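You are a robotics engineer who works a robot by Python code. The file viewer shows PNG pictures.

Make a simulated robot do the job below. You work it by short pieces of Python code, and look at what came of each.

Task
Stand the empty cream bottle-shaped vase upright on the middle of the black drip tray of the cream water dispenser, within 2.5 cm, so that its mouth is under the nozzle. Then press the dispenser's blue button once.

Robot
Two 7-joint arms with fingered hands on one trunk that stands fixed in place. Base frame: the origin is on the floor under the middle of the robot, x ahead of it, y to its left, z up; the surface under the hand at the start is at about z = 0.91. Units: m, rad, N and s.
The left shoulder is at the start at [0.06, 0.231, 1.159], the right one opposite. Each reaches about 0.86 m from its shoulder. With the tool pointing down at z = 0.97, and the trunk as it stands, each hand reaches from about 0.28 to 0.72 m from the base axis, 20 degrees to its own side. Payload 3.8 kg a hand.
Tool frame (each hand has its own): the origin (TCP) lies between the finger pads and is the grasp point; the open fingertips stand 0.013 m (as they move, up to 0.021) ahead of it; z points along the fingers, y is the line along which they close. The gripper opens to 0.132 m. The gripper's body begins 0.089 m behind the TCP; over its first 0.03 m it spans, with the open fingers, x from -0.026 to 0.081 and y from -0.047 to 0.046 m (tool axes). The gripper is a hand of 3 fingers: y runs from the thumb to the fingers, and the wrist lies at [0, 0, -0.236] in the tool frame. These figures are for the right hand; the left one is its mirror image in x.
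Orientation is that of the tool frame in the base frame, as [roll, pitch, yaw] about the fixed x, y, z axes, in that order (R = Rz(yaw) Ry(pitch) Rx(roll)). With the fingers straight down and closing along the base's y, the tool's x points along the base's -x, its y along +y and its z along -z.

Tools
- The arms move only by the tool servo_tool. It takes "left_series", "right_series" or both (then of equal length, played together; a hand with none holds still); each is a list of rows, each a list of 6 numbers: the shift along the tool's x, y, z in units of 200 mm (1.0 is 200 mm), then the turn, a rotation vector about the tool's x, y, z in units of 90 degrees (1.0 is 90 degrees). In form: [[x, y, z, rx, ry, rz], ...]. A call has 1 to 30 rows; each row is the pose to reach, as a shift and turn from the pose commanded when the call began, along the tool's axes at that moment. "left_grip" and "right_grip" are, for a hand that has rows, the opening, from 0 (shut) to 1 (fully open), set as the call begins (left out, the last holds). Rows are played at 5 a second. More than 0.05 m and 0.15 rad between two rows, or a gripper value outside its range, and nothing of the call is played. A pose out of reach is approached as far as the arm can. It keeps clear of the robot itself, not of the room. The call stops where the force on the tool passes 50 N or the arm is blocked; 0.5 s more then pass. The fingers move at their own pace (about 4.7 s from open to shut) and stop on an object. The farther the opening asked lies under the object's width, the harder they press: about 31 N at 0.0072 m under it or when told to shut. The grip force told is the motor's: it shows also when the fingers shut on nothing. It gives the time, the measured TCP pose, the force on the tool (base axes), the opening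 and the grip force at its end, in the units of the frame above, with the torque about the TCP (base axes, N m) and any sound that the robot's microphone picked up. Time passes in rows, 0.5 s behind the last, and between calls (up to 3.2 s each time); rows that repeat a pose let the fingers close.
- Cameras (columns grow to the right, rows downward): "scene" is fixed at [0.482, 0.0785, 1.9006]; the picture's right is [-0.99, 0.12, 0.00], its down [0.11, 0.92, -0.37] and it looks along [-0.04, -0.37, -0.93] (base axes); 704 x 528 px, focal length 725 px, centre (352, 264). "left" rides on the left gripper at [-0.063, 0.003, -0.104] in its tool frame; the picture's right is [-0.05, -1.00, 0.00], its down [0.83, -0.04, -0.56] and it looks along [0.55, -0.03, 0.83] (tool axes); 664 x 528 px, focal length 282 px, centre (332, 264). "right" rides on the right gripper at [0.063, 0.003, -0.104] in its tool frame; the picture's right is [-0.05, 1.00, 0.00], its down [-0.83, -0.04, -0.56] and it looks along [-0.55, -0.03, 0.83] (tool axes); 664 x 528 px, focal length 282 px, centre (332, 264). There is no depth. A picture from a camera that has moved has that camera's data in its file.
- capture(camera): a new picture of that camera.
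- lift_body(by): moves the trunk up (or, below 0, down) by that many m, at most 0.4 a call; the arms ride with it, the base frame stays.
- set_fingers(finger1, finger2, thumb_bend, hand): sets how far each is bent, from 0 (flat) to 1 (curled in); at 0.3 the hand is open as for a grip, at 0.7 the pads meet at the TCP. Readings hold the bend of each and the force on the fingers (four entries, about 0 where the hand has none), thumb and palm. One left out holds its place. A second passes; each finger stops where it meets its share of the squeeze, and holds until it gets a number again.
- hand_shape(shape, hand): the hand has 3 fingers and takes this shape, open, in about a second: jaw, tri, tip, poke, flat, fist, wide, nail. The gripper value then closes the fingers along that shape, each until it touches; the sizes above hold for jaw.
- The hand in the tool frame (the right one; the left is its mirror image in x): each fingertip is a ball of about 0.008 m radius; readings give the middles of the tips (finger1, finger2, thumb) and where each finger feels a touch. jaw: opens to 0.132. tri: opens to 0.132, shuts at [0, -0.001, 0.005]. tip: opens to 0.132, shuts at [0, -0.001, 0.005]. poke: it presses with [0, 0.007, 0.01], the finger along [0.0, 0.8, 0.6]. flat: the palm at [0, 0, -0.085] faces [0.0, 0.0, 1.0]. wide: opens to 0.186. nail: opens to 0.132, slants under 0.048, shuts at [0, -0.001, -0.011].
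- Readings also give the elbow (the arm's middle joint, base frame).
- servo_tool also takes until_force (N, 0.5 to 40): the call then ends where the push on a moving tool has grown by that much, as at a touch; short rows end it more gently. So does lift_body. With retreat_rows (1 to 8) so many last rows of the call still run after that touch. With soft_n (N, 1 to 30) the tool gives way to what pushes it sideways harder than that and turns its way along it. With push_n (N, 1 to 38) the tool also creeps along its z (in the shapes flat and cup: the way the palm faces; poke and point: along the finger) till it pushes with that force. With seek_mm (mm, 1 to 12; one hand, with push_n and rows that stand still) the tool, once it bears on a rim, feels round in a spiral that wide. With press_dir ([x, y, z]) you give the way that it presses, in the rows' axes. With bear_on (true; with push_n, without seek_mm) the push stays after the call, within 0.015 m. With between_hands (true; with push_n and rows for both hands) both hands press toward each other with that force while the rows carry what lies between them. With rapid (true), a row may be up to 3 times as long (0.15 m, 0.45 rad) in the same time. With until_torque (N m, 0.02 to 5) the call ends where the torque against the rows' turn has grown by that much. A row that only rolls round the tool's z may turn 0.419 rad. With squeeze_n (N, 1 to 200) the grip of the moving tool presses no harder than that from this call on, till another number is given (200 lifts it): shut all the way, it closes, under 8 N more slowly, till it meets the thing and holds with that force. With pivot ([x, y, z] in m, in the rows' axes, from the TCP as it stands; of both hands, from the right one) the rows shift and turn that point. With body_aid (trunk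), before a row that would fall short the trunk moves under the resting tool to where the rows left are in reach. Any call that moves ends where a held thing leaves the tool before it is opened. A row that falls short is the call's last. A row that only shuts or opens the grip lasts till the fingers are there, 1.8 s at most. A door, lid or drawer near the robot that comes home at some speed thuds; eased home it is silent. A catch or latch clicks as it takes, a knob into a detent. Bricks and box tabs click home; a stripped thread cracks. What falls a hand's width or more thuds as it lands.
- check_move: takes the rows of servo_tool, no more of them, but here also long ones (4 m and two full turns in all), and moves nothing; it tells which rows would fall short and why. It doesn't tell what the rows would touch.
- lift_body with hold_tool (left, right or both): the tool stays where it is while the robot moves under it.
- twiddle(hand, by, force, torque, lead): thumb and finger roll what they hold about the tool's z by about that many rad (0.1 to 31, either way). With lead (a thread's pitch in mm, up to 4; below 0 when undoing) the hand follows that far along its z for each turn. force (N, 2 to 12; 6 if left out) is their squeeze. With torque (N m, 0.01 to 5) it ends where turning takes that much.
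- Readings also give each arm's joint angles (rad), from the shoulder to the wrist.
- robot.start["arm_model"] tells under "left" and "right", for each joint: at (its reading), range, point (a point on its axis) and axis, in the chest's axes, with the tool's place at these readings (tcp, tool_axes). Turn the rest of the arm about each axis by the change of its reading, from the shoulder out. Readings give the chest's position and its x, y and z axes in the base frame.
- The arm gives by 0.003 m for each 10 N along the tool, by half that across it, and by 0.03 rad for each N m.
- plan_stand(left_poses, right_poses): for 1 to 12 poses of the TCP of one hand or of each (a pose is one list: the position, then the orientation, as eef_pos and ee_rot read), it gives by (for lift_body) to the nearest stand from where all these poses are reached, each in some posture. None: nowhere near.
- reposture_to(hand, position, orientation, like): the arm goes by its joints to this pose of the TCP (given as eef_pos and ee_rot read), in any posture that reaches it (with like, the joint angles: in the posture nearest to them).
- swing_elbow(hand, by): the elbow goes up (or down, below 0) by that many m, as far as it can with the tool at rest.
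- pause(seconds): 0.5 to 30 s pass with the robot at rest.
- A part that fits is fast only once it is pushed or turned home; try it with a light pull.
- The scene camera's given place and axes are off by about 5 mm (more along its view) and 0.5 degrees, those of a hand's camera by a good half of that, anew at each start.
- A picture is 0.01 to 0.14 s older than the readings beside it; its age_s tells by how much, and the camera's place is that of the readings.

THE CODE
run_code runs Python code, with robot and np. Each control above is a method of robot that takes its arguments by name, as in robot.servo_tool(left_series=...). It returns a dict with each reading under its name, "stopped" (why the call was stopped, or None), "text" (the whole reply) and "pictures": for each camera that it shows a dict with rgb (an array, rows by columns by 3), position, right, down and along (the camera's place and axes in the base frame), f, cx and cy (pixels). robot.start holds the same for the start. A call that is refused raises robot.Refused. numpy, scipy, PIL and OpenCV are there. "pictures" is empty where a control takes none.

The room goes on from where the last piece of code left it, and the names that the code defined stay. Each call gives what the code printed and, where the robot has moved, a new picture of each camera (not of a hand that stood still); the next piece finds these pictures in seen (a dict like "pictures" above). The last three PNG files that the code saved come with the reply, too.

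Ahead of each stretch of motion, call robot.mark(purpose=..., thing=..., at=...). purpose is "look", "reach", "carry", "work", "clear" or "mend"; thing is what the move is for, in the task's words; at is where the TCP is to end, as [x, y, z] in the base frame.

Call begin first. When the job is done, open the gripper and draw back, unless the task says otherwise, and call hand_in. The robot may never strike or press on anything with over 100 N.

Request:
begin()

```text
The code runs in /workdir/runs/start0.
t: 0.0
left_eef_pos: [0.3044, -0.012, 1.3114]
left_ee_rot: [3.141, 0.001, -3.14]
left_ft_force: [-0.9, 0.5, 0.5]
left_wrist_torque: [0.02, -0.04, -0.03]
left_grip_width: 0.132
left_grasp_force: 0.0
left_shape: jaw
left_bend: [0.3, 0.3, 0.3]
left_finger forces: [0.1, 0.0, 0.1, 0.1, 0.0, 0.0]
left_fingertips: [[-0.0122, 0.074, 0.0049], [0.012, 0.0741, 0.0049], [0.0002, -0.0747, 0.0042]]
left_joint angles: [2.702, 0.709, -1.175, 1.354, -0.761, 2.011, -0.042]
left_elbow: [0.2727, 0.2459, 1.4017]
right_eef_pos: [0.3188, -0.3031, 1.3047]
right_ee_rot: [-3.14, 0.0, -3.14]
right_ft_force: [0.4, 0.5, -0.7]
right_wrist_torque: [0.02, 0.0, 0.02]
right_grip_width: 0.1319
right_grasp_force: 0.0
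right_shape: jaw
right_bend: [0.3, 0.3, 0.3]
right_finger forces: [0.1, 0.0, 0.0, 0.1, 0.0, 0.0]
right_fingertips: [[0.0125, 0.0742, 0.0044], [-0.0124, 0.074, 0.0052], [0.0005, -0.0748, 0.004]]
right_joint angles: [0.368, 2.513, 0.578, 1.471, -0.578, 2.005, 2.103]
right_elbow: [0.0839, -0.4218, 1.3948]
trunk travel left (down, up): [-0.43, 0.052]
chest position: [0.0204, 0.0005, 1.1331]
chest axes: [[0.9442, 0.0002, -0.3293], [-0.0002, 1.0, 0.0], [0.3293, 0.0001, 0.9442]]
at 0 s; pictures: scene, right, left
```

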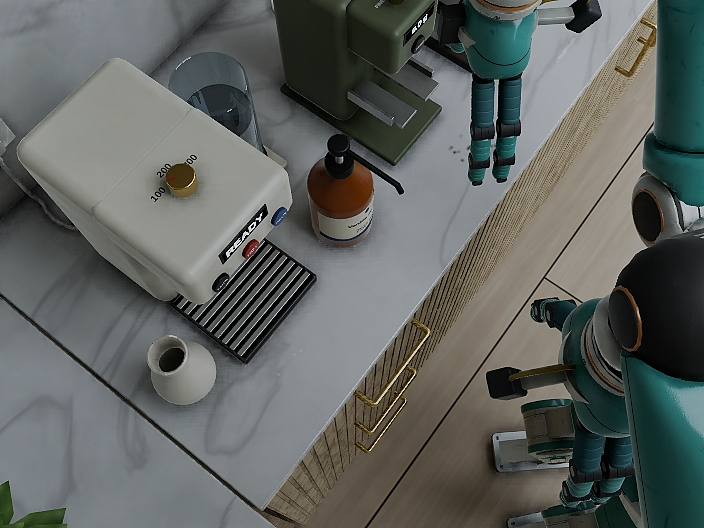

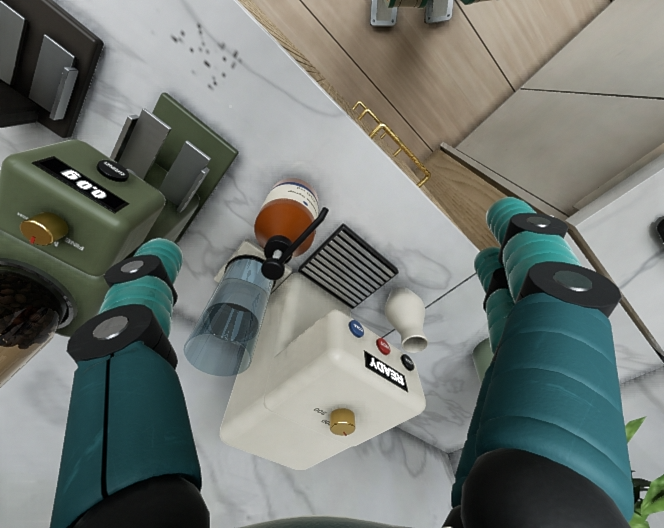

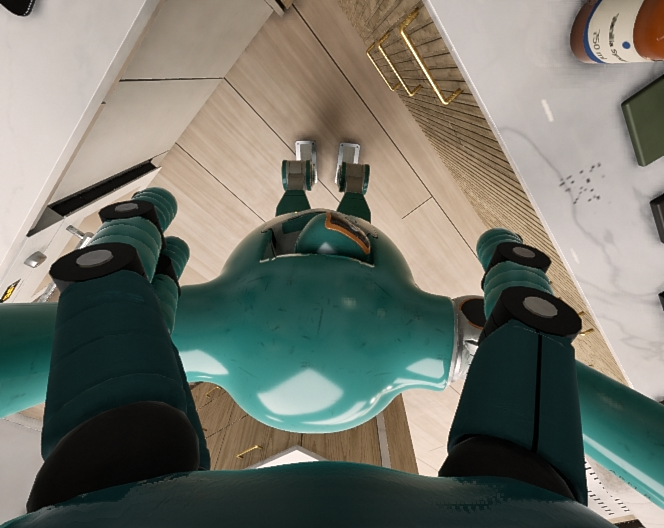

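```python
import numpy as np, cv2, json
from PIL import Image
s=robot.start
print(s.keys())
for k,p in s['pictures'].items():
    print(k,{a:(b if a!='rgb' else b.shape) for a,b in p.items()})
print(s['arm_model'])
def crop(p,box,sc,name,grid=None):
    im=Image.fromarray(p['rgb'] if isinstance(p,dict) else p).crop(box)
    im=im.resize((im.width*sc,im.height*sc),Image.BICUBIC)
    im.save(name); return im
P0=s['pictures']
crop(P0['scene'],(120,170,340,420),4,'a.png')
crop(P0['right'],(270,200,450,400),5,'b.png')
```

```text
dict_keys(['stopped', 'text', 't', 'left_eef_pos', 'left_ee_rot', 'left_ft_force', 'left_wrist_torque', 'left_grip_width', 'left_grasp_force', 'left_shape', 'left_bend', 'left_finger forces', 'left_fingertips', 'left_joint angles', 'left_elbow', 'right_eef_pos', 'right_ee_rot', 'right_ft_force', 'right_wrist_torque', 'right_grip_width', 'right_grasp_force', 'right_shape', 'right_bend', 'right_finger forces', 'right_fingertips', 'right_joint angles', 'right_elbow', 'trunk travel left (down, up)', 'chest position', 'chest axes', 'pictures', 'arm_model'])
scene {'position': array([0.482 , 0.0785, 1.9006]), 'right': array([-0.9927,  0.1209,  0.    ]), 'down': array([ 0.1123,  0.9219, -0.3708]), 'along': array([-0.0448, -0.3681, -0.9287]), 'f': 725.3, 'cx': 352.0, 'cy': 264.0, 'age_s': 0.07, 'rgb': (528, 704, 3)}
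right {'position': array([ 0.255 , -0.2993,  1.4088]), 'right': array([ 0.0519,  0.9987, -0.0022]), 'down': array([ 0.8302, -0.0419,  0.5559]), 'along': array([ 0.555 , -0.0306, -0.8313]), 'f': 282.3, 'cx': 332.0, 'cy': 264.0, 'age_s': 0.051, 'rgb': (528, 664, 3)}
left {'position': array([ 0.3666, -0.0089,  1.4159]), 'right': array([ 5.280e-02, -9.986e-01, -5.000e-04]), 'down': array([-0.8305, -0.0442,  0.5553]), 'along': array([-0.5546, -0.0289, -0.8316]), 'f': 282.3, 'cx': 332.0, 'cy': 264.0, 'age_s': 0.019, 'rgb': (528, 664, 3)}
{'left': {'at': [2.7016, 0.70808, -1.17496, 1.35368, -0.76166, 2.00992, -0.04154], 'range': [[-1.15192, 2.96706], [-0.40143, 2.56563], [-2.56563, 2.56563], [0.03491, 2.51327], [-2.86234, 2.86234], [-2.00713, 2.00713], [-3.00197, 3.00197]], 'point': [[0.02, 0.1739, 0.0], [0.0287, 0.2314, 0.0371], [0.0665, 0.2443, 0.1252], [0.149, 0.2462, 0.3373], [0.1516, 0.1701, 0.4016], [0.1305, -0.0129, 0.4854], [0.1486, -0.0129, 0.4335]], 'axis': [[0.0, -0.9553, -0.2955], [-0.9048, -0.1259, 0.4069], [-0.3909, -0.1336, -0.9107], [0.9, -0.263, -0.3477], [0.1043, 0.9043, -0.4139], [0.9434, 0.0418, 0.329], [-0.3293, 0.0, 0.9442]], 'slides': [False, False, False, False, False, False, False], 'tcp': [0.2083, -0.0129, 0.2622], 'tool_axes': [[-0.9442, -0.0002, -0.3293], [-0.0002, 1.0, -0.0001], [0.3293, 0.0, -0.9442]]}, 'right': {'at': [0.36739, 2.51293, 0.57858, 1.47096, -0.57753, 2.00538, 2.10242], 'range': [[-1.15192, 2.96706], [-0.40143, 2.56563], [-2.56563, 2.56563], [0.03491, 2.51327], [-2.86234, 2.86234], [-2.00713, 2.00713], [-3.00197, 3.00197]], 'point': [[0.02, -0.1739, 0.0], [0.0273, -0.2425, 0.0013], [0.0065, -0.3005, 0.0758], [-0.0236, -0.4205, 0.2669], [0.0254, -0.3959, 0.3503], [0.1467, -0.3028, 0.4828], [0.1648, -0.3028, 0.4309]], 'axis': [[0.0, -0.9553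, 0.2955], [-0.9332, -0.1062, -0.3432], [-0.2151, -0.6, 0.7706], [-0.7512, 0.6059, 0.262], [0.5995, 0.4601, 0.6549], [-0.4785, 0.862, -0.1675], [0.3295, -0.0006, -0.9441]], 'slides': [False, False, False, False, False, False, False], 'tcp': [0.2246, -0.3029, 0.2596], 'tool_axes': [[-0.9441, 0.0, -0.3295], [0.0002, 1.0, -0.0006], [0.3295, -0.0006, -0.9441]]}}
at 0 s; pictures: a.png, b.png
```

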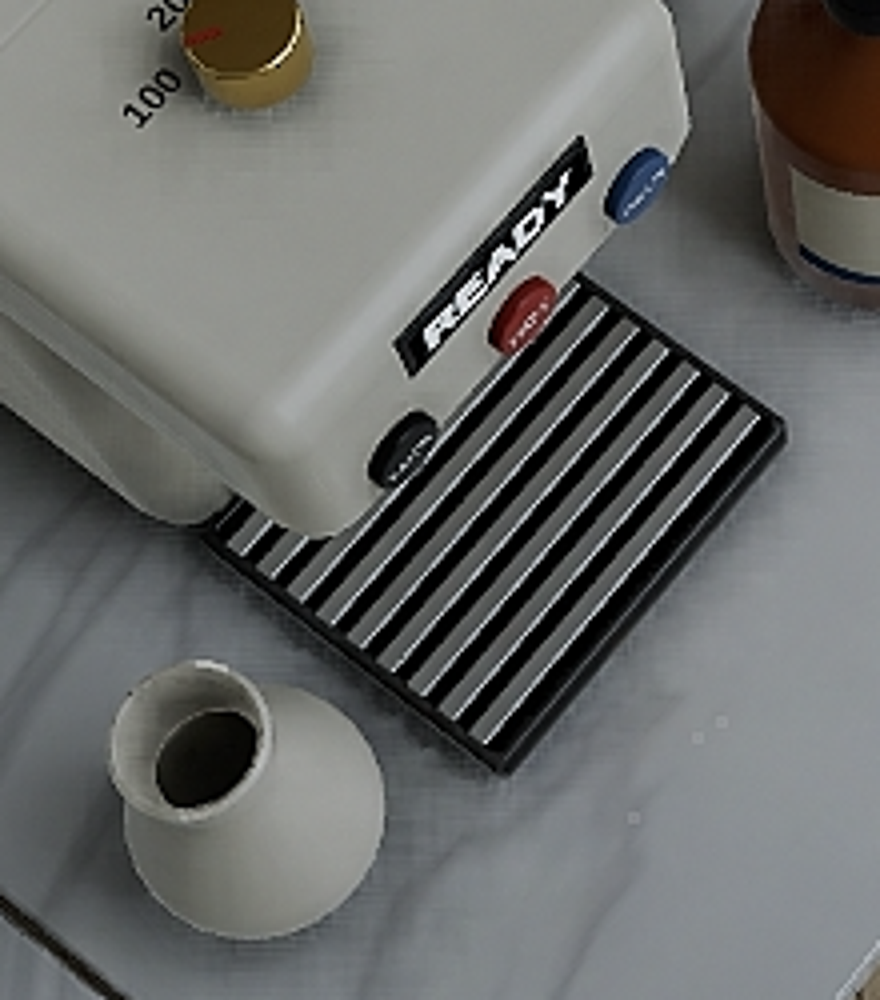

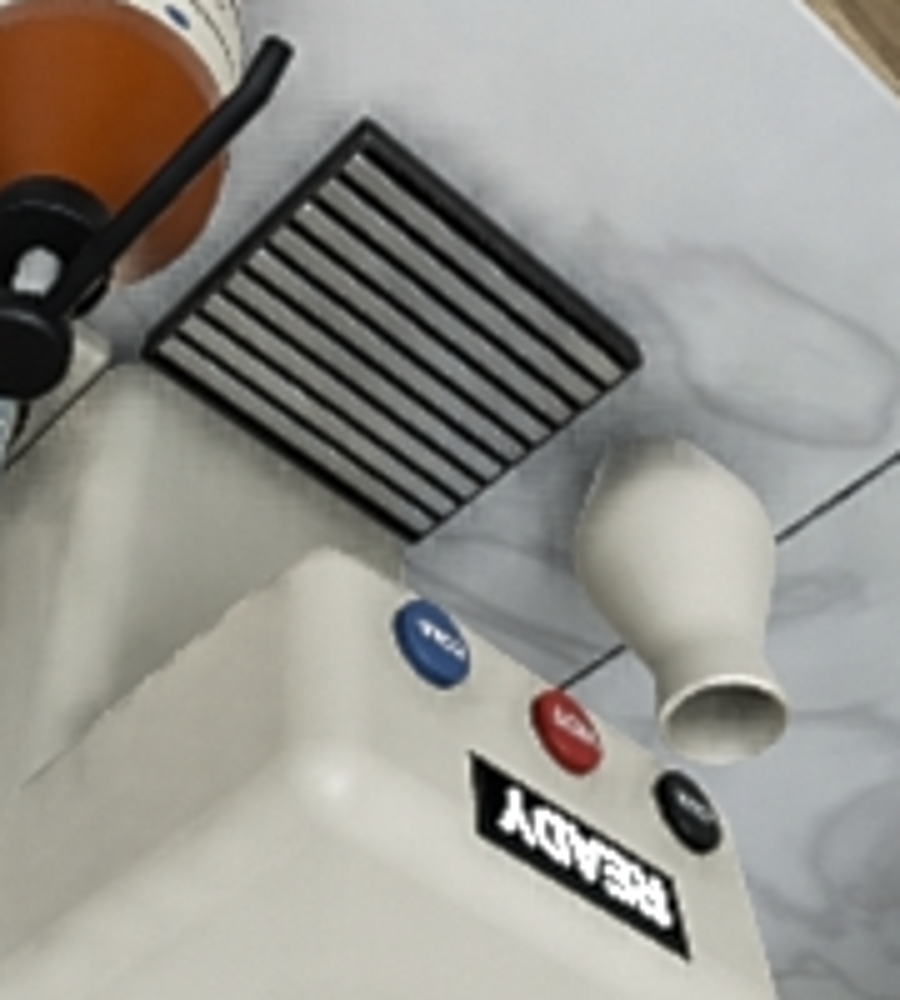

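```python
def ray(p,u,v):
    d=p['along']+p['right']*(u-p['cx'])/p['f']+p['down']*(v-p['cy'])/p['f']
    return np.array(p['position']),d/np.linalg.norm(d)
def tri(*obs):
    A=np.zeros((3,3));b=np.zeros(3);rs=[]
    for p,u,v in obs:
        o,d=ray(p,u,v);M=np.eye(3)-np.outer(d,d);A+=M;b+=M@o;rs.append((o,M))
    x=np.linalg.solve(A,b)
    return x,[np.linalg.norm(M@(x-o)) for o,M in rs]
def onz(p,u,v,z):
    o,d=ray(p,u,v);return o+d*(z-o[2])/d[2]
def proj(p,X):
    d=np.array(X)-p['position'];z=d@p['along']
    return np.stack([p['cx']+p['f']*(d@p['right'])/z,p['cy']+p['f']*(d@p['down'])/z],-1)
np.set_printoptions(precision=4,suppress=True,linewidth=150)
S=lambda x,y:(P0['scene'],120+x/4,170+y/4)
Rr=lambda x,y:(P0['right'],270+x/5,200+y/5)
pts={'trayFR':((783,422),(367,124)),'trayFL':((503,765),(640,360)),'trayBL':((205,530),(415,542)),
'blue':((641,188),(436,645)),'red':((526,319),(570,732)),'black':((406,452),(692,812)),'mouth':((190,741),(724,718)),
'dispTR':((582,136),(477,835)),'dispBR':((594,172),(471,752)),'dispTL':((395,345),(690,960)),'dispBL':((412,378),(672,878))}
for k,(a,b) in pts.items():
    print(k,*tri(S(*a),Rr(*b)))
for z in (0.91,0.92,0.93):
    print(z,[onz(*Rr(*q),z) for q in [(367,124),(640,360),(415,542),(145,352)]])
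    print(z,[onz(*S(*q),z) for q in [(783,422),(503,765),(205,530)]])
crop(P0['scene'],(0,0,704,528),2,'a.png')
crop(P0['right'],(0,0,664,528),2,'b.png')
```

```text
trayFR [ 0.4878 -0.2924  0.9327] [np.float64(0.0017009191433973974), np.float64(0.001700919143397337)]
trayFL [ 0.597  -0.1813  0.9349] [np.float64(0.0012589393673239511), np.float64(0.0012589393673239223)]
trayBL [ 0.6938 -0.2762  0.9358] [np.float64(0.0006488041330006834), np.float64(0.0006488041330005776)]
blue [ 0.5199 -0.2818  1.1603] [np.float64(0.0003539912930577176), np.float64(0.00035399129305752877)]
red [ 0.5551 -0.2463  1.1593] [np.float64(0.0006030921489005259), np.float64(0.000603092148900408)]
black [ 0.5903 -0.2109  1.1592] [np.float64(0.0005057066183491582), np.float64(0.0005057066183490456)]
mouth [ 0.6749 -0.1675  1.0555] [np.float64(0.0010634932216678325), np.float64(0.0010634932216677636)]
dispTR [ 0.5317 -0.276   1.2073] [np.float64(0.00023317734797690832), np.float64(0.00023317734797689526)]
dispBR [ 0.5308 -0.2756  1.1851] [np.float64(0.00013497881377698867), np.float64(0.00013497881377702012)]
dispTL [ 0.5846 -0.2224  1.2063] [np.float64(0.0004811660811796824), np.float64(0.0004811660811795512)]
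dispBL [ 0.584  -0.2221  1.1838] [np.float64(0.0005252392390609014), np.float64(0.000525239239060946)]
0.91 [array([ 0.4976, -0.2908,  0.91  ]), array([ 0.616, -0.176,  0.91 ]), array([ 0.7172, -0.2744,  0.91  ]), array([ 0.601 , -0.3897,  0.91  ])]
0.91 [array([ 0.489 , -0.3026,  0.91  ]), array([ 0.5991, -0.187 ,  0.91  ]), array([ 0.6998, -0.2863,  0.91  ])]
0.92 [array([ 0.4927, -0.2909,  0.92  ]), array([ 0.6088, -0.1785,  0.92  ]), array([ 0.7079, -0.2749,  0.92  ]), array([ 0.5941, -0.3879,  0.92  ])]
0.92 [array([ 0.4889, -0.2987,  0.92  ]), array([ 0.5979, -0.1843,  0.92  ]), array([ 0.6976, -0.2827,  0.92  ])]
0.93 [array([ 0.4878, -0.2911,  0.93  ]), array([ 0.6016, -0.181 ,  0.93  ]), array([ 0.6987, -0.2754,  0.93  ]), array([ 0.5871, -0.3861,  0.93  ])]
0.93 [array([ 0.4888, -0.2949,  0.93  ]), array([ 0.5968, -0.1816,  0.93  ]), array([ 0.6954, -0.279 ,  0.93  ])]
at 0 s; pictures: a.png, b.png
```

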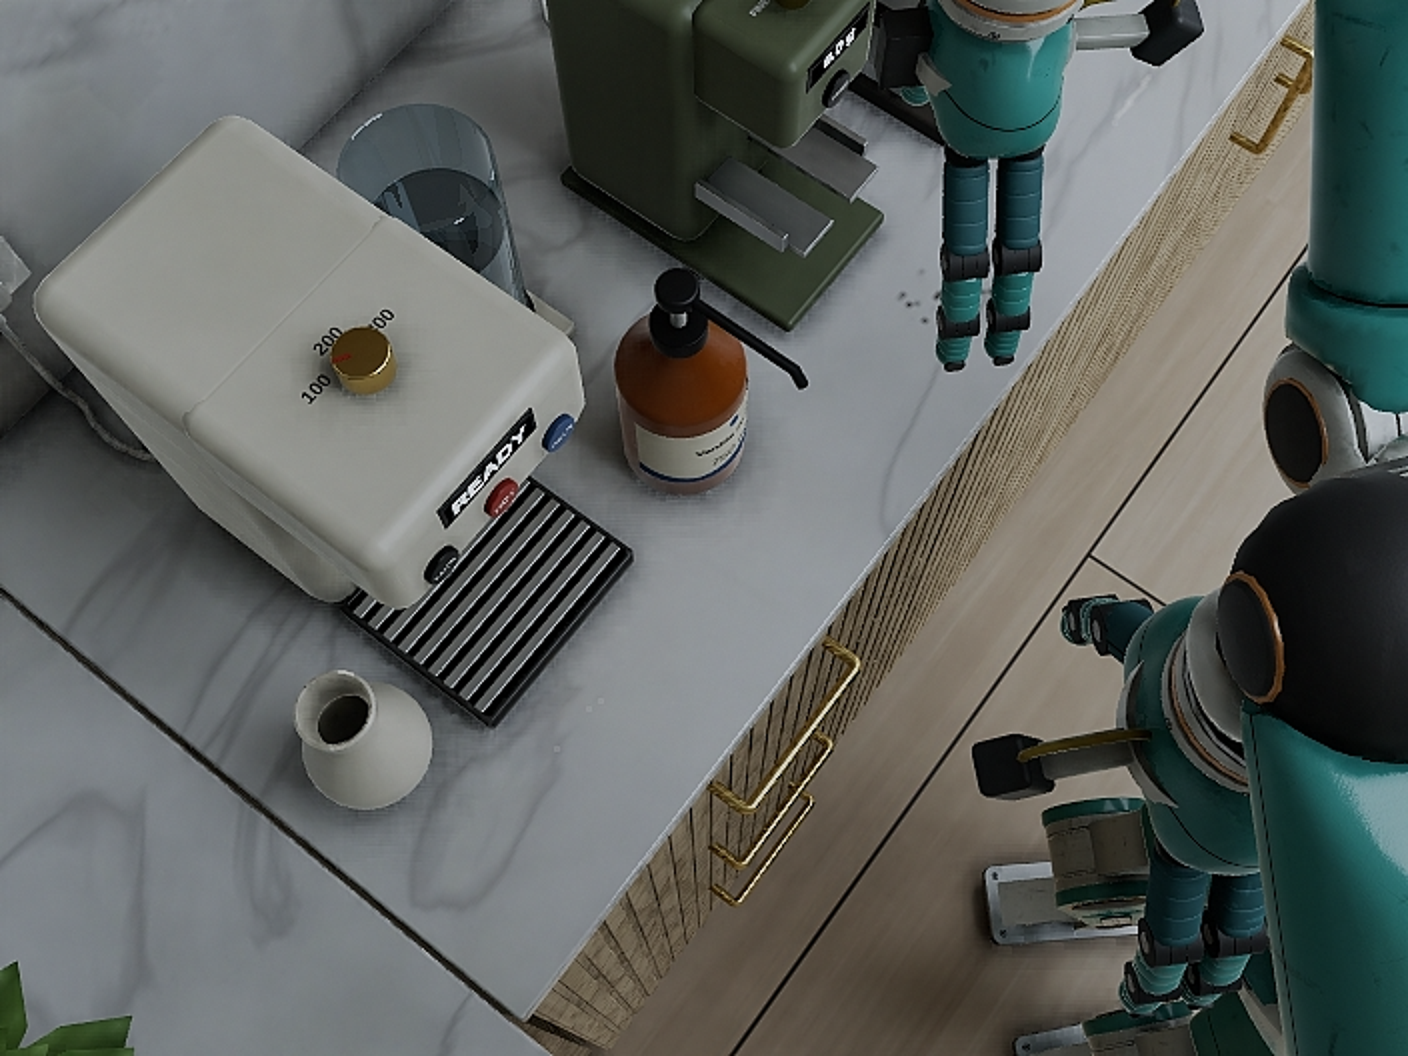

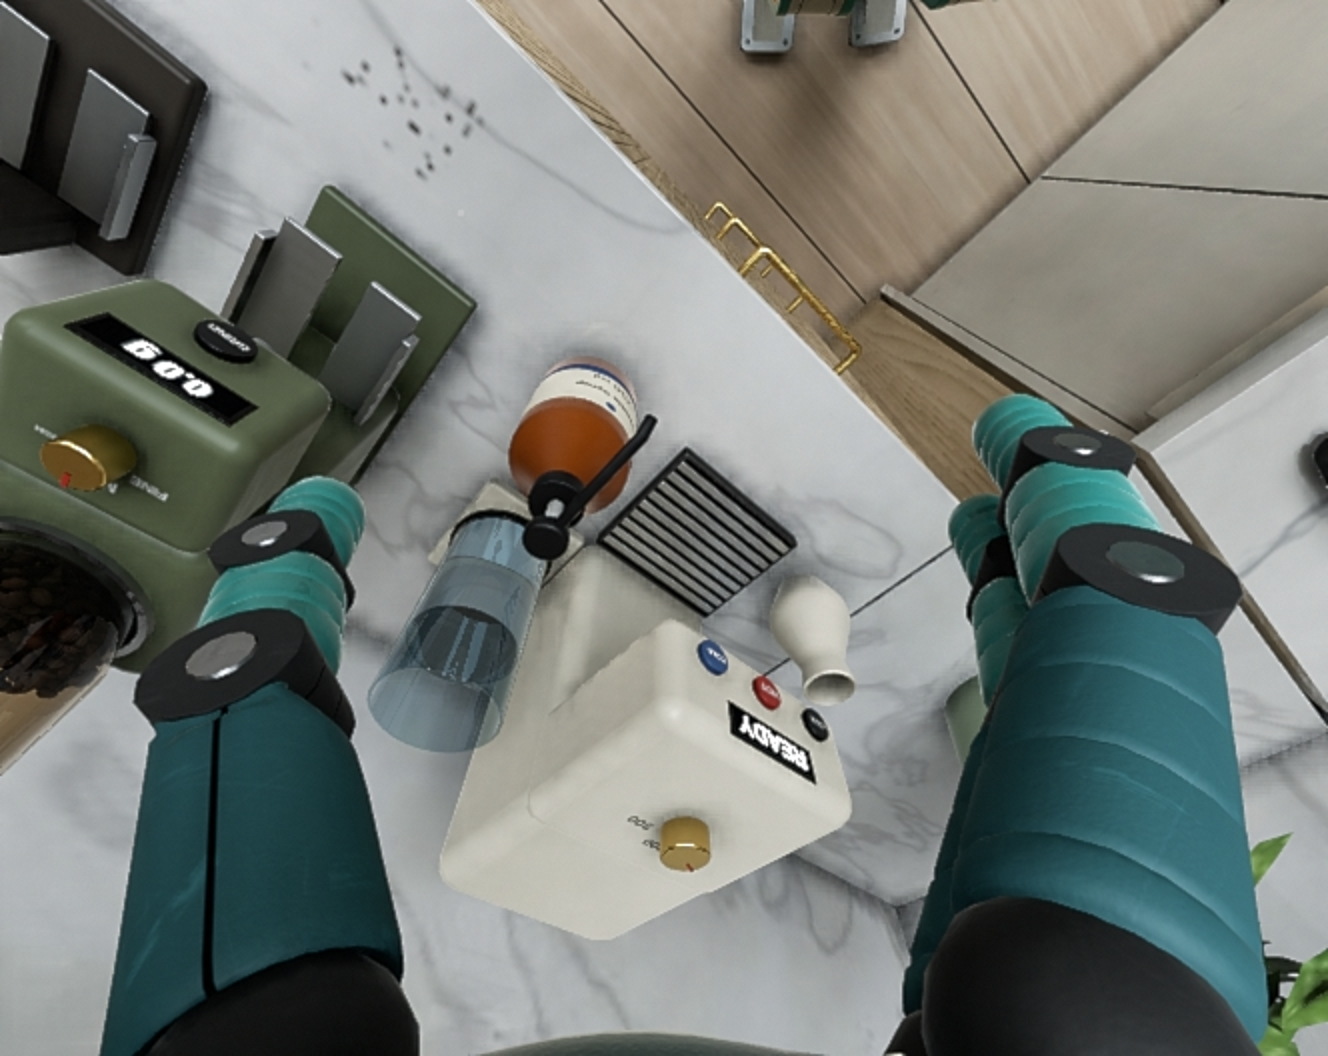

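```python
n=np.array([1,-1,0])/2**.5; tt=np.array([1,1,0])/2**.5; Z=np.array([0,0,1.])
nt=lambda X:np.array([X@n,X@tt,X[2]])
W=lambda a,b,c:a*n+b*tt+c*Z
S2=lambda x,y:(P0['scene'],x/2,y/2); R2=lambda x,y:(P0['right'],x/2,y/2)
print('edge',[nt(onz(*S2(*q),0.91)) for q in [(525,1018),(830,640),(1290,20),(0,588)]])
print('edge R',[nt(onz(*R2(*q),0.91)) for q in [(470,0),(950,495),(1140,440),(1320,315),(900,580)]])
for k,(a,b) in {'pumptop':((677,287),(545,540)),'spout':((802,383),(650,420)),'knob':((362,352),(686,855)),'grindcorner':((790,327),(477,304)),'grindc2':((884,212),(330,186)),'headBR':((583,410),(670,620)),'speck':((902,295),(399,50))}.items():
    x,e=tri(S2(*a),R2(*b));print(k,x,nt(x),np.round(e,4))
def overlay(p,box,sc,name,curves,gain=1.0):
    im=np.array(Image.fromarray(p['rgb']).crop(box).resize(((box[2]-box[0])*sc,(box[3]-box[1])*sc),Image.BICUBIC))
    im=np.clip(im*gain,0,255).astype(np.uint8)
    for c in curves:
        uv=(proj(p,np.array(c))-np.array(box[:2]))*sc
        cv2.polylines(im,[np.round(uv).astype(np.int32).reshape(-1,1,2)],True,(255,0,0),1,cv2.LINE_AA)
    Image.fromarray(im).save(name)
th=np.linspace(0,2*np.pi,60)
circ=lambda x,y,z,r:np.stack([x+r*np.cos(th),y+r*np.sin(th),z+0*th],1)
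prof=[(0.91,0.028),(0.965,0.043),(1.03,0.019),(1.0555,0.024)]
cs=[circ(0.675,-0.1675,z,r) for z,r in prof]
overlay(P0['scene'],(135,320,235,420),8,'a.png',cs,1.4)
overlay(P0['right'],(370,275,445,365),10,'b.png',cs)
```

```text
edge [array([0.4098, 0.4256, 0.91  ]), array([0.4054, 0.0972, 0.91  ]), array([ 0.4229, -0.5921,  0.91  ]), array([0.9014, 0.4356, 0.91  ])]
edge R [array([ 0.4169, -0.1812,  0.91  ]), array([0.4144, 0.3808, 0.91  ]), array([0.2583, 0.4623, 0.91  ]), array([0.1069, 0.458 , 0.91  ]), array([0.514 , 0.4366, 0.91  ])]
pumptop [ 0.442  -0.3808  1.1375] [0.5818 0.0433 1.1375] [0.0014 0.0014]
spout [ 0.3747 -0.314   1.1255] [0.487  0.0429 1.1255] [0.0005 0.0005]
knob [ 0.6146 -0.3052  1.2326] [0.6504 0.2187 1.2326] [0.0005 0.0005]
grindcorner [ 0.35   -0.4561  0.9368] [ 0.57   -0.0751  0.9368] [0.0023 0.0023]
grindc2 [ 0.2653 -0.5366  0.9524] [ 0.567  -0.1918  0.9524] [0.0041 0.0041]
headBR [ 0.5071 -0.308   1.1372] [0.5764 0.1408 1.1372] [0.0014 0.0014]
speck [ 0.2112 -0.5133  0.8472] [ 0.5122 -0.2136  0.8472] [0.0334 0.0334]
at 0 s; pictures: a.png, b.png
```

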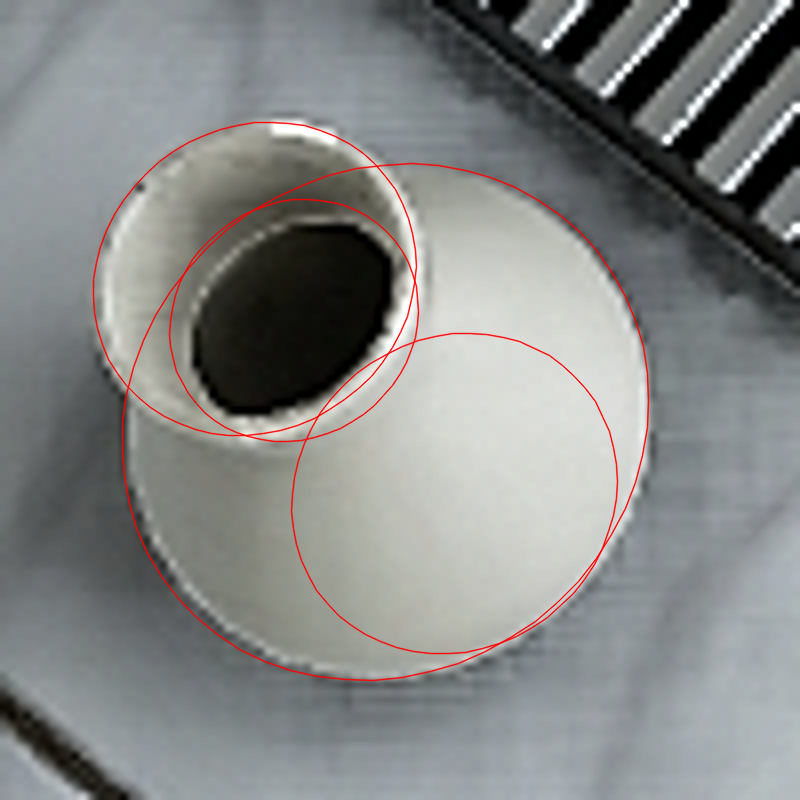

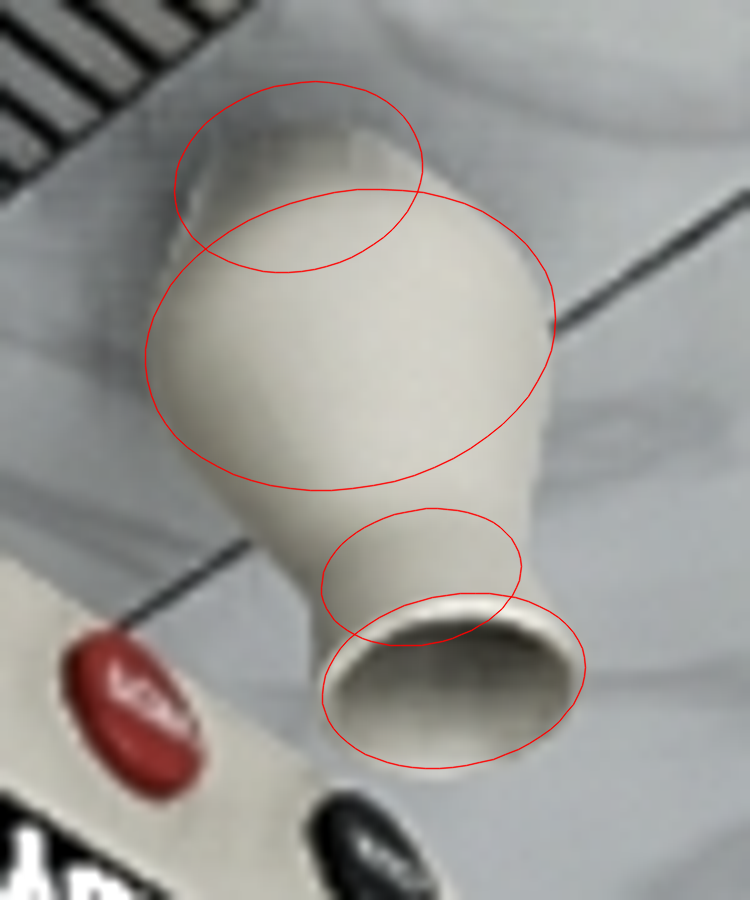

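```python
from scipy.spatial.transform import Rotation as Ro, Slerp
from scipy.interpolate import CubicSpline, PchipInterpolator
def pose(r,h='left'): return np.array(r[h+'_eef_pos']),Ro.from_euler('xyz',r[h+'_ee_rot']).as_matrix()
def Rside(yaw,pitch):
    y_,p_=np.radians([yaw,pitch])
    z=np.array([np.cos(y_)*np.cos(p_),np.sin(y_)*np.cos(p_),-np.sin(p_)])
    y=np.array([-np.sin(y_),np.cos(y_),0]);return np.stack([np.cross(y,z),y,z],1)
def rows(p0,R0,poses):
    return [list(map(float,np.r_[R0.T@(p-p0)/0.2,Ro.from_matrix(R0.T@R).as_rotvec()/(np.pi/2)])) for p,R in poses]
def bez(ctrl,R0,R1,N,rot_end=1.0):
    out=[];rv=Ro.from_matrix(R0.T@R1).as_rotvec()
    for i in range(1,N+1):
        u=i/N;s_=0.25*u+0.75*(3*u*u-2*u**3)
        c=[np.array(x) for x in ctrl]
        while len(c)>1:c=[a*(1-s_)+b*s_ for a,b in zip(c[:-1],c[1:])]
        out.append((c[0],R0@Ro.from_rotvec(rv*min(1,s_/rot_end)).as_matrix()))
    return out
def steps(p0,R0,ps):
    a=[(p0,R0)]+ps
    return max(np.linalg.norm(x[0]-y[0]) for x,y in zip(a[:-1],a[1:])),max(Ro.from_matrix(x[1].T@y[1]).magnitude() for x,y in zip(a[:-1],a[1:]))
p0,R0=pose(s)
vase=np.array([0.675,-0.1675,0.965]); tray=np.array([0.5908,-0.2843,0.934])
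Rg=Rside(-42,15)
pre=vase-Rg[:,2]*0.12
path=bez([p0,p0+np.array([0.12,0.02,-0.1]),pre-Rg[:,2]*0.08,pre],R0,Rg,18)
print(pre,steps(p0,R0,path))
Rp=Rside(-45,15)
more=[(vase,Rg),(vase+Z*0.04,Rg),(tray+Z*0.07,Rp),(tray+Z*0.052,Rp),(tray+Z*0.07-n*0.13,Rp),(W(0.5,0.168,1.16),Rp),(W(0.56,0.168,1.16),Rp)]
print(robot.check_move(left_series=rows(p0,R0,path+more))['text'])
```

```text
[ 0.5889 -0.0899  0.9961] (np.float64(0.038151789971414884), 0.11218105016842235)
left hand would fall short: row 21, 22, 23, 24 (row 21: joint 5 at its end (1 is at the shoulder); short by 0.091 m and 0.035 rad; another posture of the arm reaches the last pose; with body_aid the robot looks for a place from which the rows are in reach)
left fingertips at the last pose, as now bent (base frame): [[0.572, -0.232, 1.171], [0.567, -0.227, 1.148], [0.463, -0.334, 1.16]]
at 0 s; pictures: scene
```

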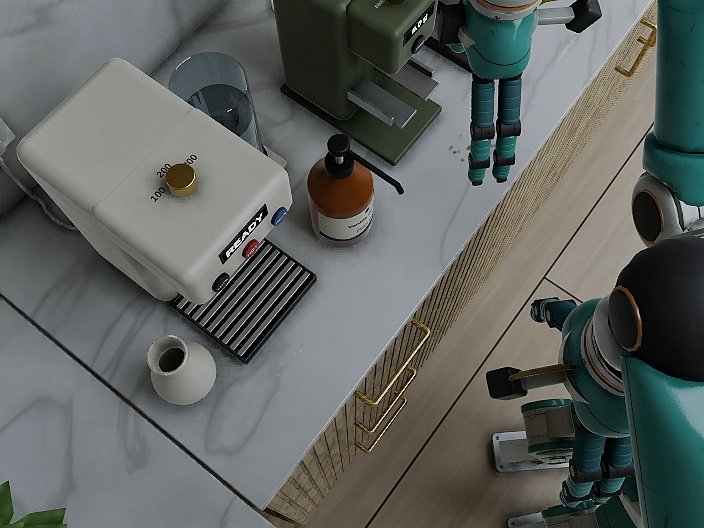

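```python
from scipy.optimize import least_squares
AM=s['arm_model']
def chest(r): return np.array(r['chest position']),np.array(r['chest axes']).T
cp,cR=chest(s)
def fk(q,h='left',cp=cp,cR=cR):
    m=AM[h];R=np.eye(3);T=np.zeros(3);pts=[]
    for i in range(7):
        a=np.array(m['axis'][i]);a/=np.linalg.norm(a);p=np.array(m['point'][i])
        pts.append(cp+cR@(R@p+T))
        Ri=Ro.from_rotvec(a*(q[i]-m['at'][i])).as_matrix()
        T=R@(p-Ri@p)+T;R=R@Ri
    return cp+cR@(R@np.array(m['tcp'])+T),cR@R@np.array(m['tool_axes']).T,np.array(pts)
q0=np.array(s['left_joint angles']);print(fk(q0))
def ik(p,R,qi,h='left',elz=None,w=0.01):
    lo,hi=np.array(AM[h]['range']).T
    def f(q):
        a,B,pt=fk(q,h)
        e=[(a-p)*10,Ro.from_matrix(B@R.T).as_rotvec()*2,(q-qi)*w]
        if elz is not None:e.append([(pt[3][2]-elz)*2])
        return np.concatenate(e)
    o=least_squares(f,np.clip(qi,lo+1e-3,hi-1e-3),bounds=(lo,hi))
    a,B,pt=fk(o.x,h)
    return o.x,np.linalg.norm(a-p),pt[3]
q=q0
for p,R in path+more:
    q,e,el=ik(p,R,q);print(np.round(q,2),round(e,4),el)
for elz in (1.0,1.05,1.1,1.2):
  for qi in ([1.5,0.3,-1,1,-1.5,0.5,0],[1.5,0.3,-1,1,1,-0.5,-1]):
    print('elz',elz);q=np.array(qi,float)
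    for p,R in [path[-1]]+more:
        q,e,el=ik(p,R,q,elz=elz);print(np.round(q,2),round(e,4),el)
```

```text
(array([ 0.3033, -0.0118,  1.3123]), array([[-1.    , -0.    , -0.0001],
       [-0.    ,  1.    ,  0.0006],
       [ 0.0001,  0.0006, -1.    ]]), array([[ 0.0392,  0.1744,  1.1265],
       [ 0.0597,  0.2319,  1.1587],
       [ 0.1243,  0.2449,  1.2294],
       [ 0.272 ,  0.247 ,  1.4026],
       [ 0.2956,  0.171 ,  1.4625],
       [ 0.3033, -0.012 ,  1.5487],
       [ 0.3033, -0.0119,  1.4937]]))
[ 2.69  0.72 -1.17  1.39 -0.79  1.98 -0.06] 0.0 [0.2751 0.2527 1.3994]
[ 2.66  0.75 -1.17  1.44 -0.84  1.94 -0.09] 0.0 [0.2795 0.2617 1.3945]
[ 2.63  0.78 -1.17  1.51 -0.91  1.89 -0.12] 0.0 [0.2852 0.2732 1.3872]
[ 2.59  0.82 -1.17  1.6  -0.99  1.81 -0.15] 0.0 [0.2919 0.2866 1.3776]
[ 2.53  0.86 -1.18  1.7  -1.08  1.72 -0.18] 0.0 [0.2993 0.301  1.3653]
[ 2.47  0.89 -1.19  1.8  -1.19  1.62 -0.2 ] 0.0 [0.3072 0.3152 1.3506]
[ 2.41  0.92 -1.21  1.9  -1.33  1.51 -0.21] 0.0 [0.3153 0.3283 1.3336]
[ 2.33  0.95 -1.24  1.99 -1.49  1.4  -0.2 ] 0.0 [0.3236 0.3393 1.3145]
[ 2.25  0.96 -1.28  2.06 -1.68  1.29 -0.19] 0.0 [0.3324 0.3476 1.2931]
[ 2.17  0.96 -1.32  2.11 -1.89  1.19 -0.16] 0.0 [0.3414 0.3532 1.2693]
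[ 2.08  0.95 -1.36  2.13 -2.1   1.11 -0.14] 0.0 [0.35   0.3565 1.243 ]
[ 1.99  0.93 -1.39  2.12 -2.32  1.04 -0.12] 0.0 [0.3571 0.3582 1.2154]
[ 1.9   0.9  -1.4   2.1  -2.51  0.98 -0.1 ] 0.0 [0.3621 0.3587 1.1882]
[ 1.82  0.88 -1.41  2.06 -2.68  0.92 -0.09] 0.0 [0.3649 0.3582 1.1633]
[ 1.76  0.85 -1.41  2.02 -2.82  0.86 -0.09] 0.0 [0.3661 0.3571 1.142 ]
[ 1.52  0.78 -1.16  1.98 -2.86  0.86 -0.34] 0.0 [0.3574 0.358  1.0694]
[ 1.31  0.66 -0.93  1.94 -2.86  0.86 -0.63] 0.0 [0.3387 0.3455 1.0024]
[ 1.22  0.59 -0.83  1.91 -2.86  0.84 -0.77] 0.0 [0.3267 0.3342 0.9725]
[ 1.39  0.34 -0.9   1.35 -2.86  0.58 -0.83] 0.0 [0.3531 0.2401 0.9905]
[ 1.46  0.37 -0.89  1.4  -2.78  0.64 -0.84] 0.0 [0.3634 0.243  1.0129]
[ 1.8   0.25 -1.33  1.36 -2.86  0.71 -0.26] 0.0025 [0.3799 0.1699 1.0999]
[ 1.74  0.23 -1.29  1.34 -2.86  0.7  -0.34] 0.0035 [0.3765 0.1697 1.0798]
[ 1.47  0.45 -1.06  1.96 -2.86  1.05 -0.53] 0.006 [0.3656 0.2654 1.0214]
[ 1.78  0.32 -0.92  1.93 -2.74  1.31 -0.49] 0.0 [0.3851 0.1938 1.1092]
[ 1.82  0.23 -0.94  1.67 -2.73  1.15 -0.55] 0.0 [0.3803 0.1633 1.1172]
elz 1.0
[ 1.29  0.65 -0.91  1.91 -2.86  0.82 -0.67] 0.0007 [0.3358 0.343  0.9945]
[ 1.42  0.36 -0.95  1.35 -2.86  0.57 -0.77] 0.0001 [0.3572 0.2435 0.9989]
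[ 1.42  0.33 -0.82  1.39 -2.77  0.66 -0.93] 0.0 [0.3578 0.2368 1.0001]
[ 1.53  0.14 -0.95  1.36 -2.86  0.77 -0.76] 0.0029 [0.3556 0.1633 1.0166]
[ 1.52  0.14 -0.98  1.33 -2.86  0.73 -0.75] 0.0037 [0.3544 0.1651 1.0127]
[ 1.41  0.42 -1.01  1.96 -2.86  1.05 -0.61] 0.006 [0.3578 0.2627 1.0024]
[ 1.55  0.09 -0.67  1.92 -2.86  1.42 -0.85] 0.0009 [0.3554 0.1501 1.0252]
[ 1.61  0.02 -0.65  1.66 -2.86  1.26 -0.91] 0.0012 [0.352  0.1246 1.0396]
elz 1.0
[ 1.3   0.66 -0.94  1.92  0.25 -0.81  2.52] 0.0 [0.3376 0.3446 0.9995]
[ 1.42  0.36 -0.95  1.35  0.27 -0.57  2.39] 0.0 [0.3577 0.244  1.    ]
[ 1.42  0.33 -0.82  1.39  0.37 -0.66  2.21] 0.0 [0.3578 0.2368 1.0001]
[ 1.48  0.1  -0.92  1.37  0.15 -0.79  2.42] 0.0 [0.3464 0.1569 1.    ]
[ 1.48  0.11 -0.98  1.35  0.12 -0.75  2.49] 0.0 [0.3475 0.1608 1.    ]
[ 1.42  0.42 -1.09  1.98  0.09 -1.07  2.68] 0.0 [0.3569 0.2602 1.    ]
[ 1.47 -0.02 -0.6   1.91  0.19 -1.46  2.16] 0.0 [0.3359 0.1265 1.0002]
[ 1.48 -0.19 -0.47  1.65  0.11 -1.31  1.99] 0.0 [0.3126 0.0814 1.0001]
elz 1.05
[ 1.4   0.72 -1.04  1.91 -2.86  0.78 -0.52] 0.002 [0.3486 0.3524 1.0323]
[ 1.53  0.43 -1.12  1.35 -2.86  0.53 -0.56] 0.0014 [0.3715 0.2522 1.0353]
[ 1.57  0.45 -1.08  1.4  -2.82  0.59 -0.59] 0.0 [0.3759 0.2543 1.05  ]
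[ 1.66  0.21 -1.14  1.36 -2.86  0.74 -0.51] 0.0026 [0.3711 0.1703 1.0565]
[ 1.65  0.2  -1.17  1.34 -2.86  0.71 -0.49] 0.0035 [0.3704 0.1704 1.0539]
[ 1.55  0.49 -1.14  1.97 -2.86  1.04 -0.42] 0.0061 [0.3741 0.2671 1.047 ]
[ 1.62  0.16 -0.75  1.92 -2.83  1.4  -0.73] 0.0 [0.368  0.1651 1.0501]
[ 1.64  0.05 -0.7   1.66 -2.86  1.25 -0.84] 0.0 [0.3577 0.1299 1.0507]
elz 1.05
[ 1.46  0.75 -1.14  1.92  0.17 -0.77  2.78] 0.0 [0.3535 0.3544 1.0494]
[ 1.58  0.45 -1.22  1.36  0.17 -0.52  2.78] 0.0 [0.376  0.2538 1.05  ]
[ 1.57  0.45 -1.08  1.4   0.32 -0.59  2.55] 0.0 [0.376  0.2543 1.0501]
[ 1.64  0.2  -1.16  1.37  0.17 -0.75  2.72] 0.0 [0.3691 0.1696 1.05  ]
[ 1.65  0.2  -1.22  1.36  0.12 -0.73  2.8 ] 0.0 [0.3691 0.17   1.05  ]
[ 1.57  0.49 -1.25  1.98  0.08 -1.05  2.89] 0.0 [0.3751 0.2653 1.05  ]
[ 1.62  0.16 -0.75  1.92  0.31 -1.4   2.41] 0.0 [0.368  0.1651 1.0501]
[ 1.64  0.05 -0.7   1.66  0.28 -1.25  2.3 ] 0.0 [0.3572 0.1294 1.05  ]
elz 1.1
[ 1.52  0.77 -1.17  1.91 -2.86  0.75 -0.39] 0.0034 [0.3579 0.3558 1.068 ]
[ 1.64  0.47 -1.27  1.35 -2.86  0.5  -0.39] 0.0028 [0.3808 0.2536 1.0686]
[ 1.71  0.51 -1.3   1.4  -2.86  0.54 -0.32] 0.0006 [0.3853 0.2576 1.094 ]
[ 1.8   0.25 -1.33  1.36 -2.86  0.71 -0.26] 0.0025 [0.3799 0.1698 1.1001]
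[ 1.8   0.24 -1.36  1.34 -2.86  0.69 -0.24] 0.0036 [0.3791 0.1677 1.0975]
[ 1.7   0.53 -1.29  1.97 -2.86  1.03 -0.24] 0.0063 [0.3844 0.2651 1.0923]
[ 1.75  0.29 -0.89  1.93 -2.75  1.32 -0.53] 0.0 [0.3835 0.1902 1.1001]
[ 1.78  0.19 -0.88  1.67 -2.76  1.18 -0.62] 0.0 [0.3768 0.1566 1.1   ]
elz 1.1
[ 1.61  0.8  -1.33  1.93  0.11 -0.75  3.  ] 0.0003 [0.3634 0.3544 1.0932]
[ 1.69  0.48 -1.39  1.36  0.11 -0.5   3.  ] 0.0006 [0.3837 0.2526 1.0827]
[ 1.73  0.51 -1.34  1.4   0.24 -0.54  2.9 ] 0.0 [0.3861 0.2574 1.1   ]
[ 1.8   0.25 -1.38  1.38  0.17 -0.72  3.  ] 0.0 [0.3799 0.17   1.0998]
[ 1.77  0.24 -1.38  1.36  0.13 -0.71  3.  ] 0.0005 [0.3777 0.1689 1.087 ]
[ 1.67  0.51 -1.34  1.98  0.1  -1.04  3.  ] 0.0007 [0.3823 0.2645 1.0798]
[ 1.75  0.29 -0.89  1.93  0.39 -1.32  2.61] 0.0 [0.3835 0.1902 1.1001]
[ 1.78  0.19 -0.88  1.67  0.38 -1.18  2.52] 0.0 [0.3768 0.1566 1.1   ]
elz 1.2
[ 1.74  0.82 -1.42  1.91 -2.86  0.72 -0.15] 0.0064 [0.3688 0.3499 1.1341]
[ 1.84  0.5  -1.55  1.34 -2.86  0.47 -0.09] 0.0055 [0.3892 0.243  1.1283]
[ 1.92  0.53 -1.58  1.39 -2.86  0.49 -0.01] 0.0033 [0.3893 0.2461 1.157 ]
[ 2.1   0.25 -1.72  1.36 -2.86  0.66  0.24] 0.0031 [0.3742 0.1448 1.1871]
[ 2.1   0.23 -1.76  1.34 -2.86  0.65  0.27] 0.0042 [0.3725 0.1377 1.1838]
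[ 2.    0.54 -1.58  1.97 -2.86  1.    0.13] 0.007 [0.3874 0.2419 1.1833]
[ 2.03  0.47 -1.19  1.94 -2.65  1.16 -0.18] 0.0 [0.3846 0.2157 1.2001]
[ 2.06  0.37 -1.22  1.68 -2.63  1.02 -0.24] 0.0 [0.3807 0.1812 1.2   ]
elz 1.2
[ 1.67  0.81 -1.38  1.92  0.17 -0.74  3.  ] 0.0033 [0.3664 0.3531 1.1131]
[ 1.75  0.49 -1.45  1.36  0.2  -0.49  3.  ] 0.0036 [0.3868 0.25   1.1026]
[ 1.83  0.53 -1.47  1.4   0.27 -0.51  3.  ] 0.0026 [0.389  0.2533 1.1318]
[ 1.87  0.26 -1.42  1.37  0.25 -0.7   3.  ] 0.003 [0.3815 0.1676 1.1196]
[ 1.83  0.25 -1.42  1.35  0.22 -0.7   3.  ] 0.0035 [0.38   0.1666 1.1065]
[ 1.72  0.53 -1.36  1.98  0.16 -1.03  3.  ] 0.0038 [0.3853 0.2638 1.0979]
[ 2.03  0.47 -1.19  1.94  0.5  -1.16  2.97] 0.0 [0.3846 0.2157 1.2   ]
[ 2.06  0.37 -1.22  1.68  0.51 -1.02  2.91] 0.0 [0.3807 0.1813 1.2   ]
at 0 s; pictures: none, as the robot has not moved
```

```python
for pit in (15,20,25):
  for yg,yp in ((-45,-55),(-50,-60),(-55,-65),(-60,-70)):
    Rg=Rside(yg,pit);Rp=Rside(yp,pit)
    pre=vase-Rg[:,2]*0.12
    path=bez([p0,p0+np.array([0.12,0.02,-0.1]),pre-Rg[:,2]*0.08,pre],R0,Rg,18)
    more=[(vase,Rg),(vase+Z*0.04,Rg),(tray+Z*0.07,Rp),(tray+Z*0.05,Rp),(tray+Z*0.05-Rp[:,2]*0.13,Rp),(W(0.5,0.168,1.16),Rp),(W(0.56,0.168,1.16),Rp)]
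    print(pit,yg,yp,robot.check_move(left_series=rows(p0,R0,path+more))['text'].split('\n')[0][:150])
    q=q0;out=[]
    for p,R in path+more:
        q,e,el=ik(p,R,q);out.append((q[4],q[5],el[2]))
    print('   ',np.round(np.array(out)[17:].T,2).tolist())
```

```text
15 -45 -55 every row is in reach
    [[-2.86, -2.84, -2.75, -2.77, -2.81, -2.83, -2.57, -2.54], [0.69, 0.47, 0.51, 0.52, 0.5, 0.76, 1.03, 0.9], [1.03, 1.03, 1.06, 1.06, 1.04, 1.04, 1.13, 1.14]]
15 -50 -60 every row is in reach
    [[-2.86, -2.83, -2.74, -2.74, -2.79, -2.82, -2.51, -2.45], [0.49, 0.3, 0.33, 0.34, 0.33, 0.54, 0.78, 0.65], [1.08, 1.07, 1.1, 1.1, 1.08, 1.09, 1.2, 1.2]]
15 -55 -65 every row is in reach
    [[-2.66, -2.61, -2.53, -2.54, -2.58, -2.64, -2.42, -2.32], [0.32, 0.16, 0.18, 0.19, 0.18, 0.37, 0.65, 0.52], [1.08, 1.08, 1.11, 1.11, 1.09, 1.1, 1.19, 1.2]]
15 -60 -70 every row is in reach
    [[-2.31, -2.27, -2.22, -2.23, -2.25, -2.37, -2.29, -2.13], [0.14, -0.03, -0.02, 0.0, -0.01, 0.18, 0.51, 0.37], [1.1, 1.11, 1.14, 1.14, 1.12, 1.12, 1.2, 1.21]]
20 -45 -55 every row is in reach
    [[-2.79, -2.76, -2.65, -2.65, -2.71, -2.74, -2.41, -2.35], [0.66, 0.44, 0.46, 0.47, 0.47, 0.71, 0.88, 0.76], [1.12, 1.1, 1.13, 1.13, 1.11, 1.13, 1.23, 1.23]]
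20 -50 -60 every row is in reach
    [[-2.65, -2.59, -2.49, -2.49, -2.55, -2.61, -2.34, -2.26], [0.52, 0.32, 0.34, 0.36, 0.35, 0.57, 0.78, 0.66], [1.11, 1.1, 1.13, 1.13, 1.11, 1.13, 1.22, 1.22]]
20 -55 -65 every row is in reach
    [[-2.42, -2.31, -2.21, -2.23, -2.27, -2.41, -2.23, -2.11], [0.37, 0.19, 0.2, 0.22, 0.21, 0.42, 0.67, 0.57], [1.11, 1.11, 1.14, 1.14, 1.12, 1.13, 1.22, 1.22]]
20 -60 -70 every row is in reach
    [[-2.0, -1.61, -1.63, -1.67, -1.67, -1.96, -2.09, -1.98], [0.22, 0.26, 0.31, 0.31, 0.28, 0.44, 0.74, 0.67], [1.13, 1.08, 1.1, 1.1, 1.09, 1.09, 1.16, 1.16]]
25 -45 -55 every row is in reach
    [[-2.57, -2.52, -2.4, -2.41, -2.47, -2.52, -2.24, -2.17], [0.68, 0.47, 0.49, 0.5, 0.49, 0.73, 0.89, 0.79], [1.15, 1.12, 1.15, 1.15, 1.13, 1.16, 1.24, 1.24]]
25 -50 -60 every row is in reach
    [[-2.42, -2.32, -2.21, -2.22, -2.28, -2.38, -2.16, -2.08], [0.56, 0.37, 0.39, 0.4, 0.39, 0.61, 0.81, 0.72], [1.14, 1.12, 1.15, 1.14, 1.13, 1.15, 1.23, 1.23]]
25 -55 -65 every row is in reach
    [[-2.18, -1.97, -1.89, -1.92, -1.96, -2.15, -2.06, -1.95], [0.44, 0.29, 0.33, 0.34, 0.33, 0.52, 0.76, 0.68], [1.14, 1.12, 1.14, 1.14, 1.12, 1.14, 1.22, 1.21]]
25 -60 -70 every row is in reach
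    [[-1.8, -1.62, -1.61, -1.64, -1.65, -1.85, -1.94, -1.83], [0.39, 0.37, 0.42, 0.42, 0.4, 0.51, 0.74, 0.7], [1.13, 1.09, 1.11, 1.11, 1.1, 1.12, 1.2, 1.19]]
at 0 s; pictures: scene
```

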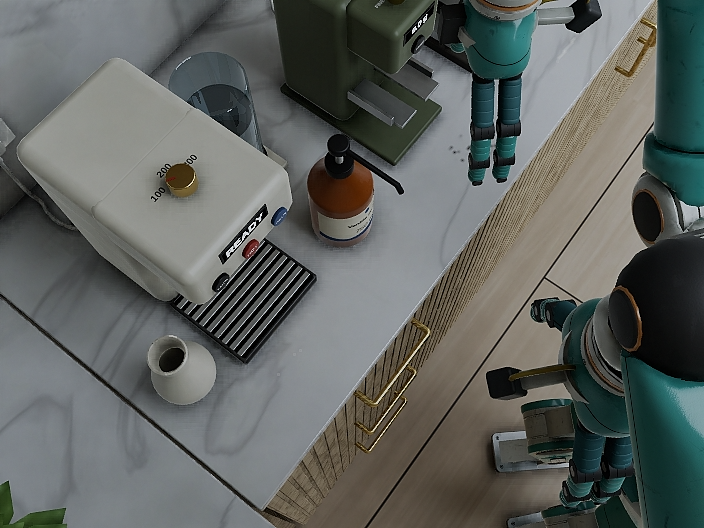

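```python
Rg=Rside(-48,20);Rp=Rside(-59,20)
hd=np.array([np.cos(np.radians(-48)),np.sin(np.radians(-48)),0])
pre=vase-hd*0.165; pre[2]=1.085
path=bez([p0,p0+np.array([0.10,0.0,-0.07]),pre-hd*0.04+Z*0.045,pre],R0,Rg,16)
print(pre,steps(p0,R0,path))
rw=rows(p0,R0,path)
c=robot.check_move(left_series=rw)['text'];print(c)
if c.startswith('every'):
    robot.mark(purpose='reach',thing='cream bottle-shaped vase',at=vase.tolist())
    r=robot.servo_tool(left_series=rw,left_grip=1.0);print(r['text'])
    cmd=path[-1]
```

```text
[ 0.5646 -0.0449  1.085 ] (np.float64(0.03402813312734212), 0.12414026476601263)
every row is in reach
left fingertips at the last pose, as now bent (base frame): [[0.625, -0.003, 1.095], [0.619, 0.003, 1.072], [0.51, -0.099, 1.084]]
t: 3.6
left_eef_pos: [0.5629, -0.0465, 1.086]
left_ee_rot: [-3.133, 1.219, 2.311]
left_ft_force: [-0.3, -1.1, -1.0]
left_wrist_torque: [-0.04, 0.02, 0.01]
left_grip_width: 0.132
left_grasp_force: 0.1
left_shape: jaw
left_bend: [0.3, 0.3, 0.3]
left_finger forces: [0.1, 0.0, 0.1, 0.0, 0.0, 0.0]
left_fingertips: [[-0.0122, 0.074, 0.0049], [0.012, 0.0741, 0.0049], [0.0002, -0.0747, 0.0042]]
left_joint angles: [1.768, 1.047, -1.236, 2.065, -2.478, 0.649, -0.466]
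left_elbow: [0.3381, 0.4084, 1.1707]
right_eef_pos: [0.3188, -0.3032, 1.3046]
right_ee_rot: [-3.14, 0.0, -3.14]
right_ft_force: [0.2, 0.4, 0.3]
right_wrist_torque: [-0.05, -0.01, -0.03]
right_grip_width: 0.1319
right_grasp_force: 0.1
right_shape: jaw
right_bend: [0.3, 0.3, 0.3]
right_finger forces: [0.0, 0.0, 0.0, 0.0, 0.0, 0.1]
right_fingertips: [[0.0125, 0.0742, 0.0044], [-0.0124, 0.074, 0.0052], [0.0005, -0.0748, 0.004]]
right_joint angles: [0.367, 2.513, 0.578, 1.471, -0.578, 2.004, 2.101]
right_elbow: [0.085, -0.4207, 1.3944]
left joints allow a turn about the tool's z of: [3.142, -5.061]
trunk travel left (down, up): [-0.43, 0.052]
chest position: [0.0203, 0.0005, 1.1333]
chest axes: [[0.9445, 0.0, -0.3286], [0.0, 1.0, 0.0], [0.3286, 0.0, 0.9445]]
at 4 s; pictures: scene, left
```

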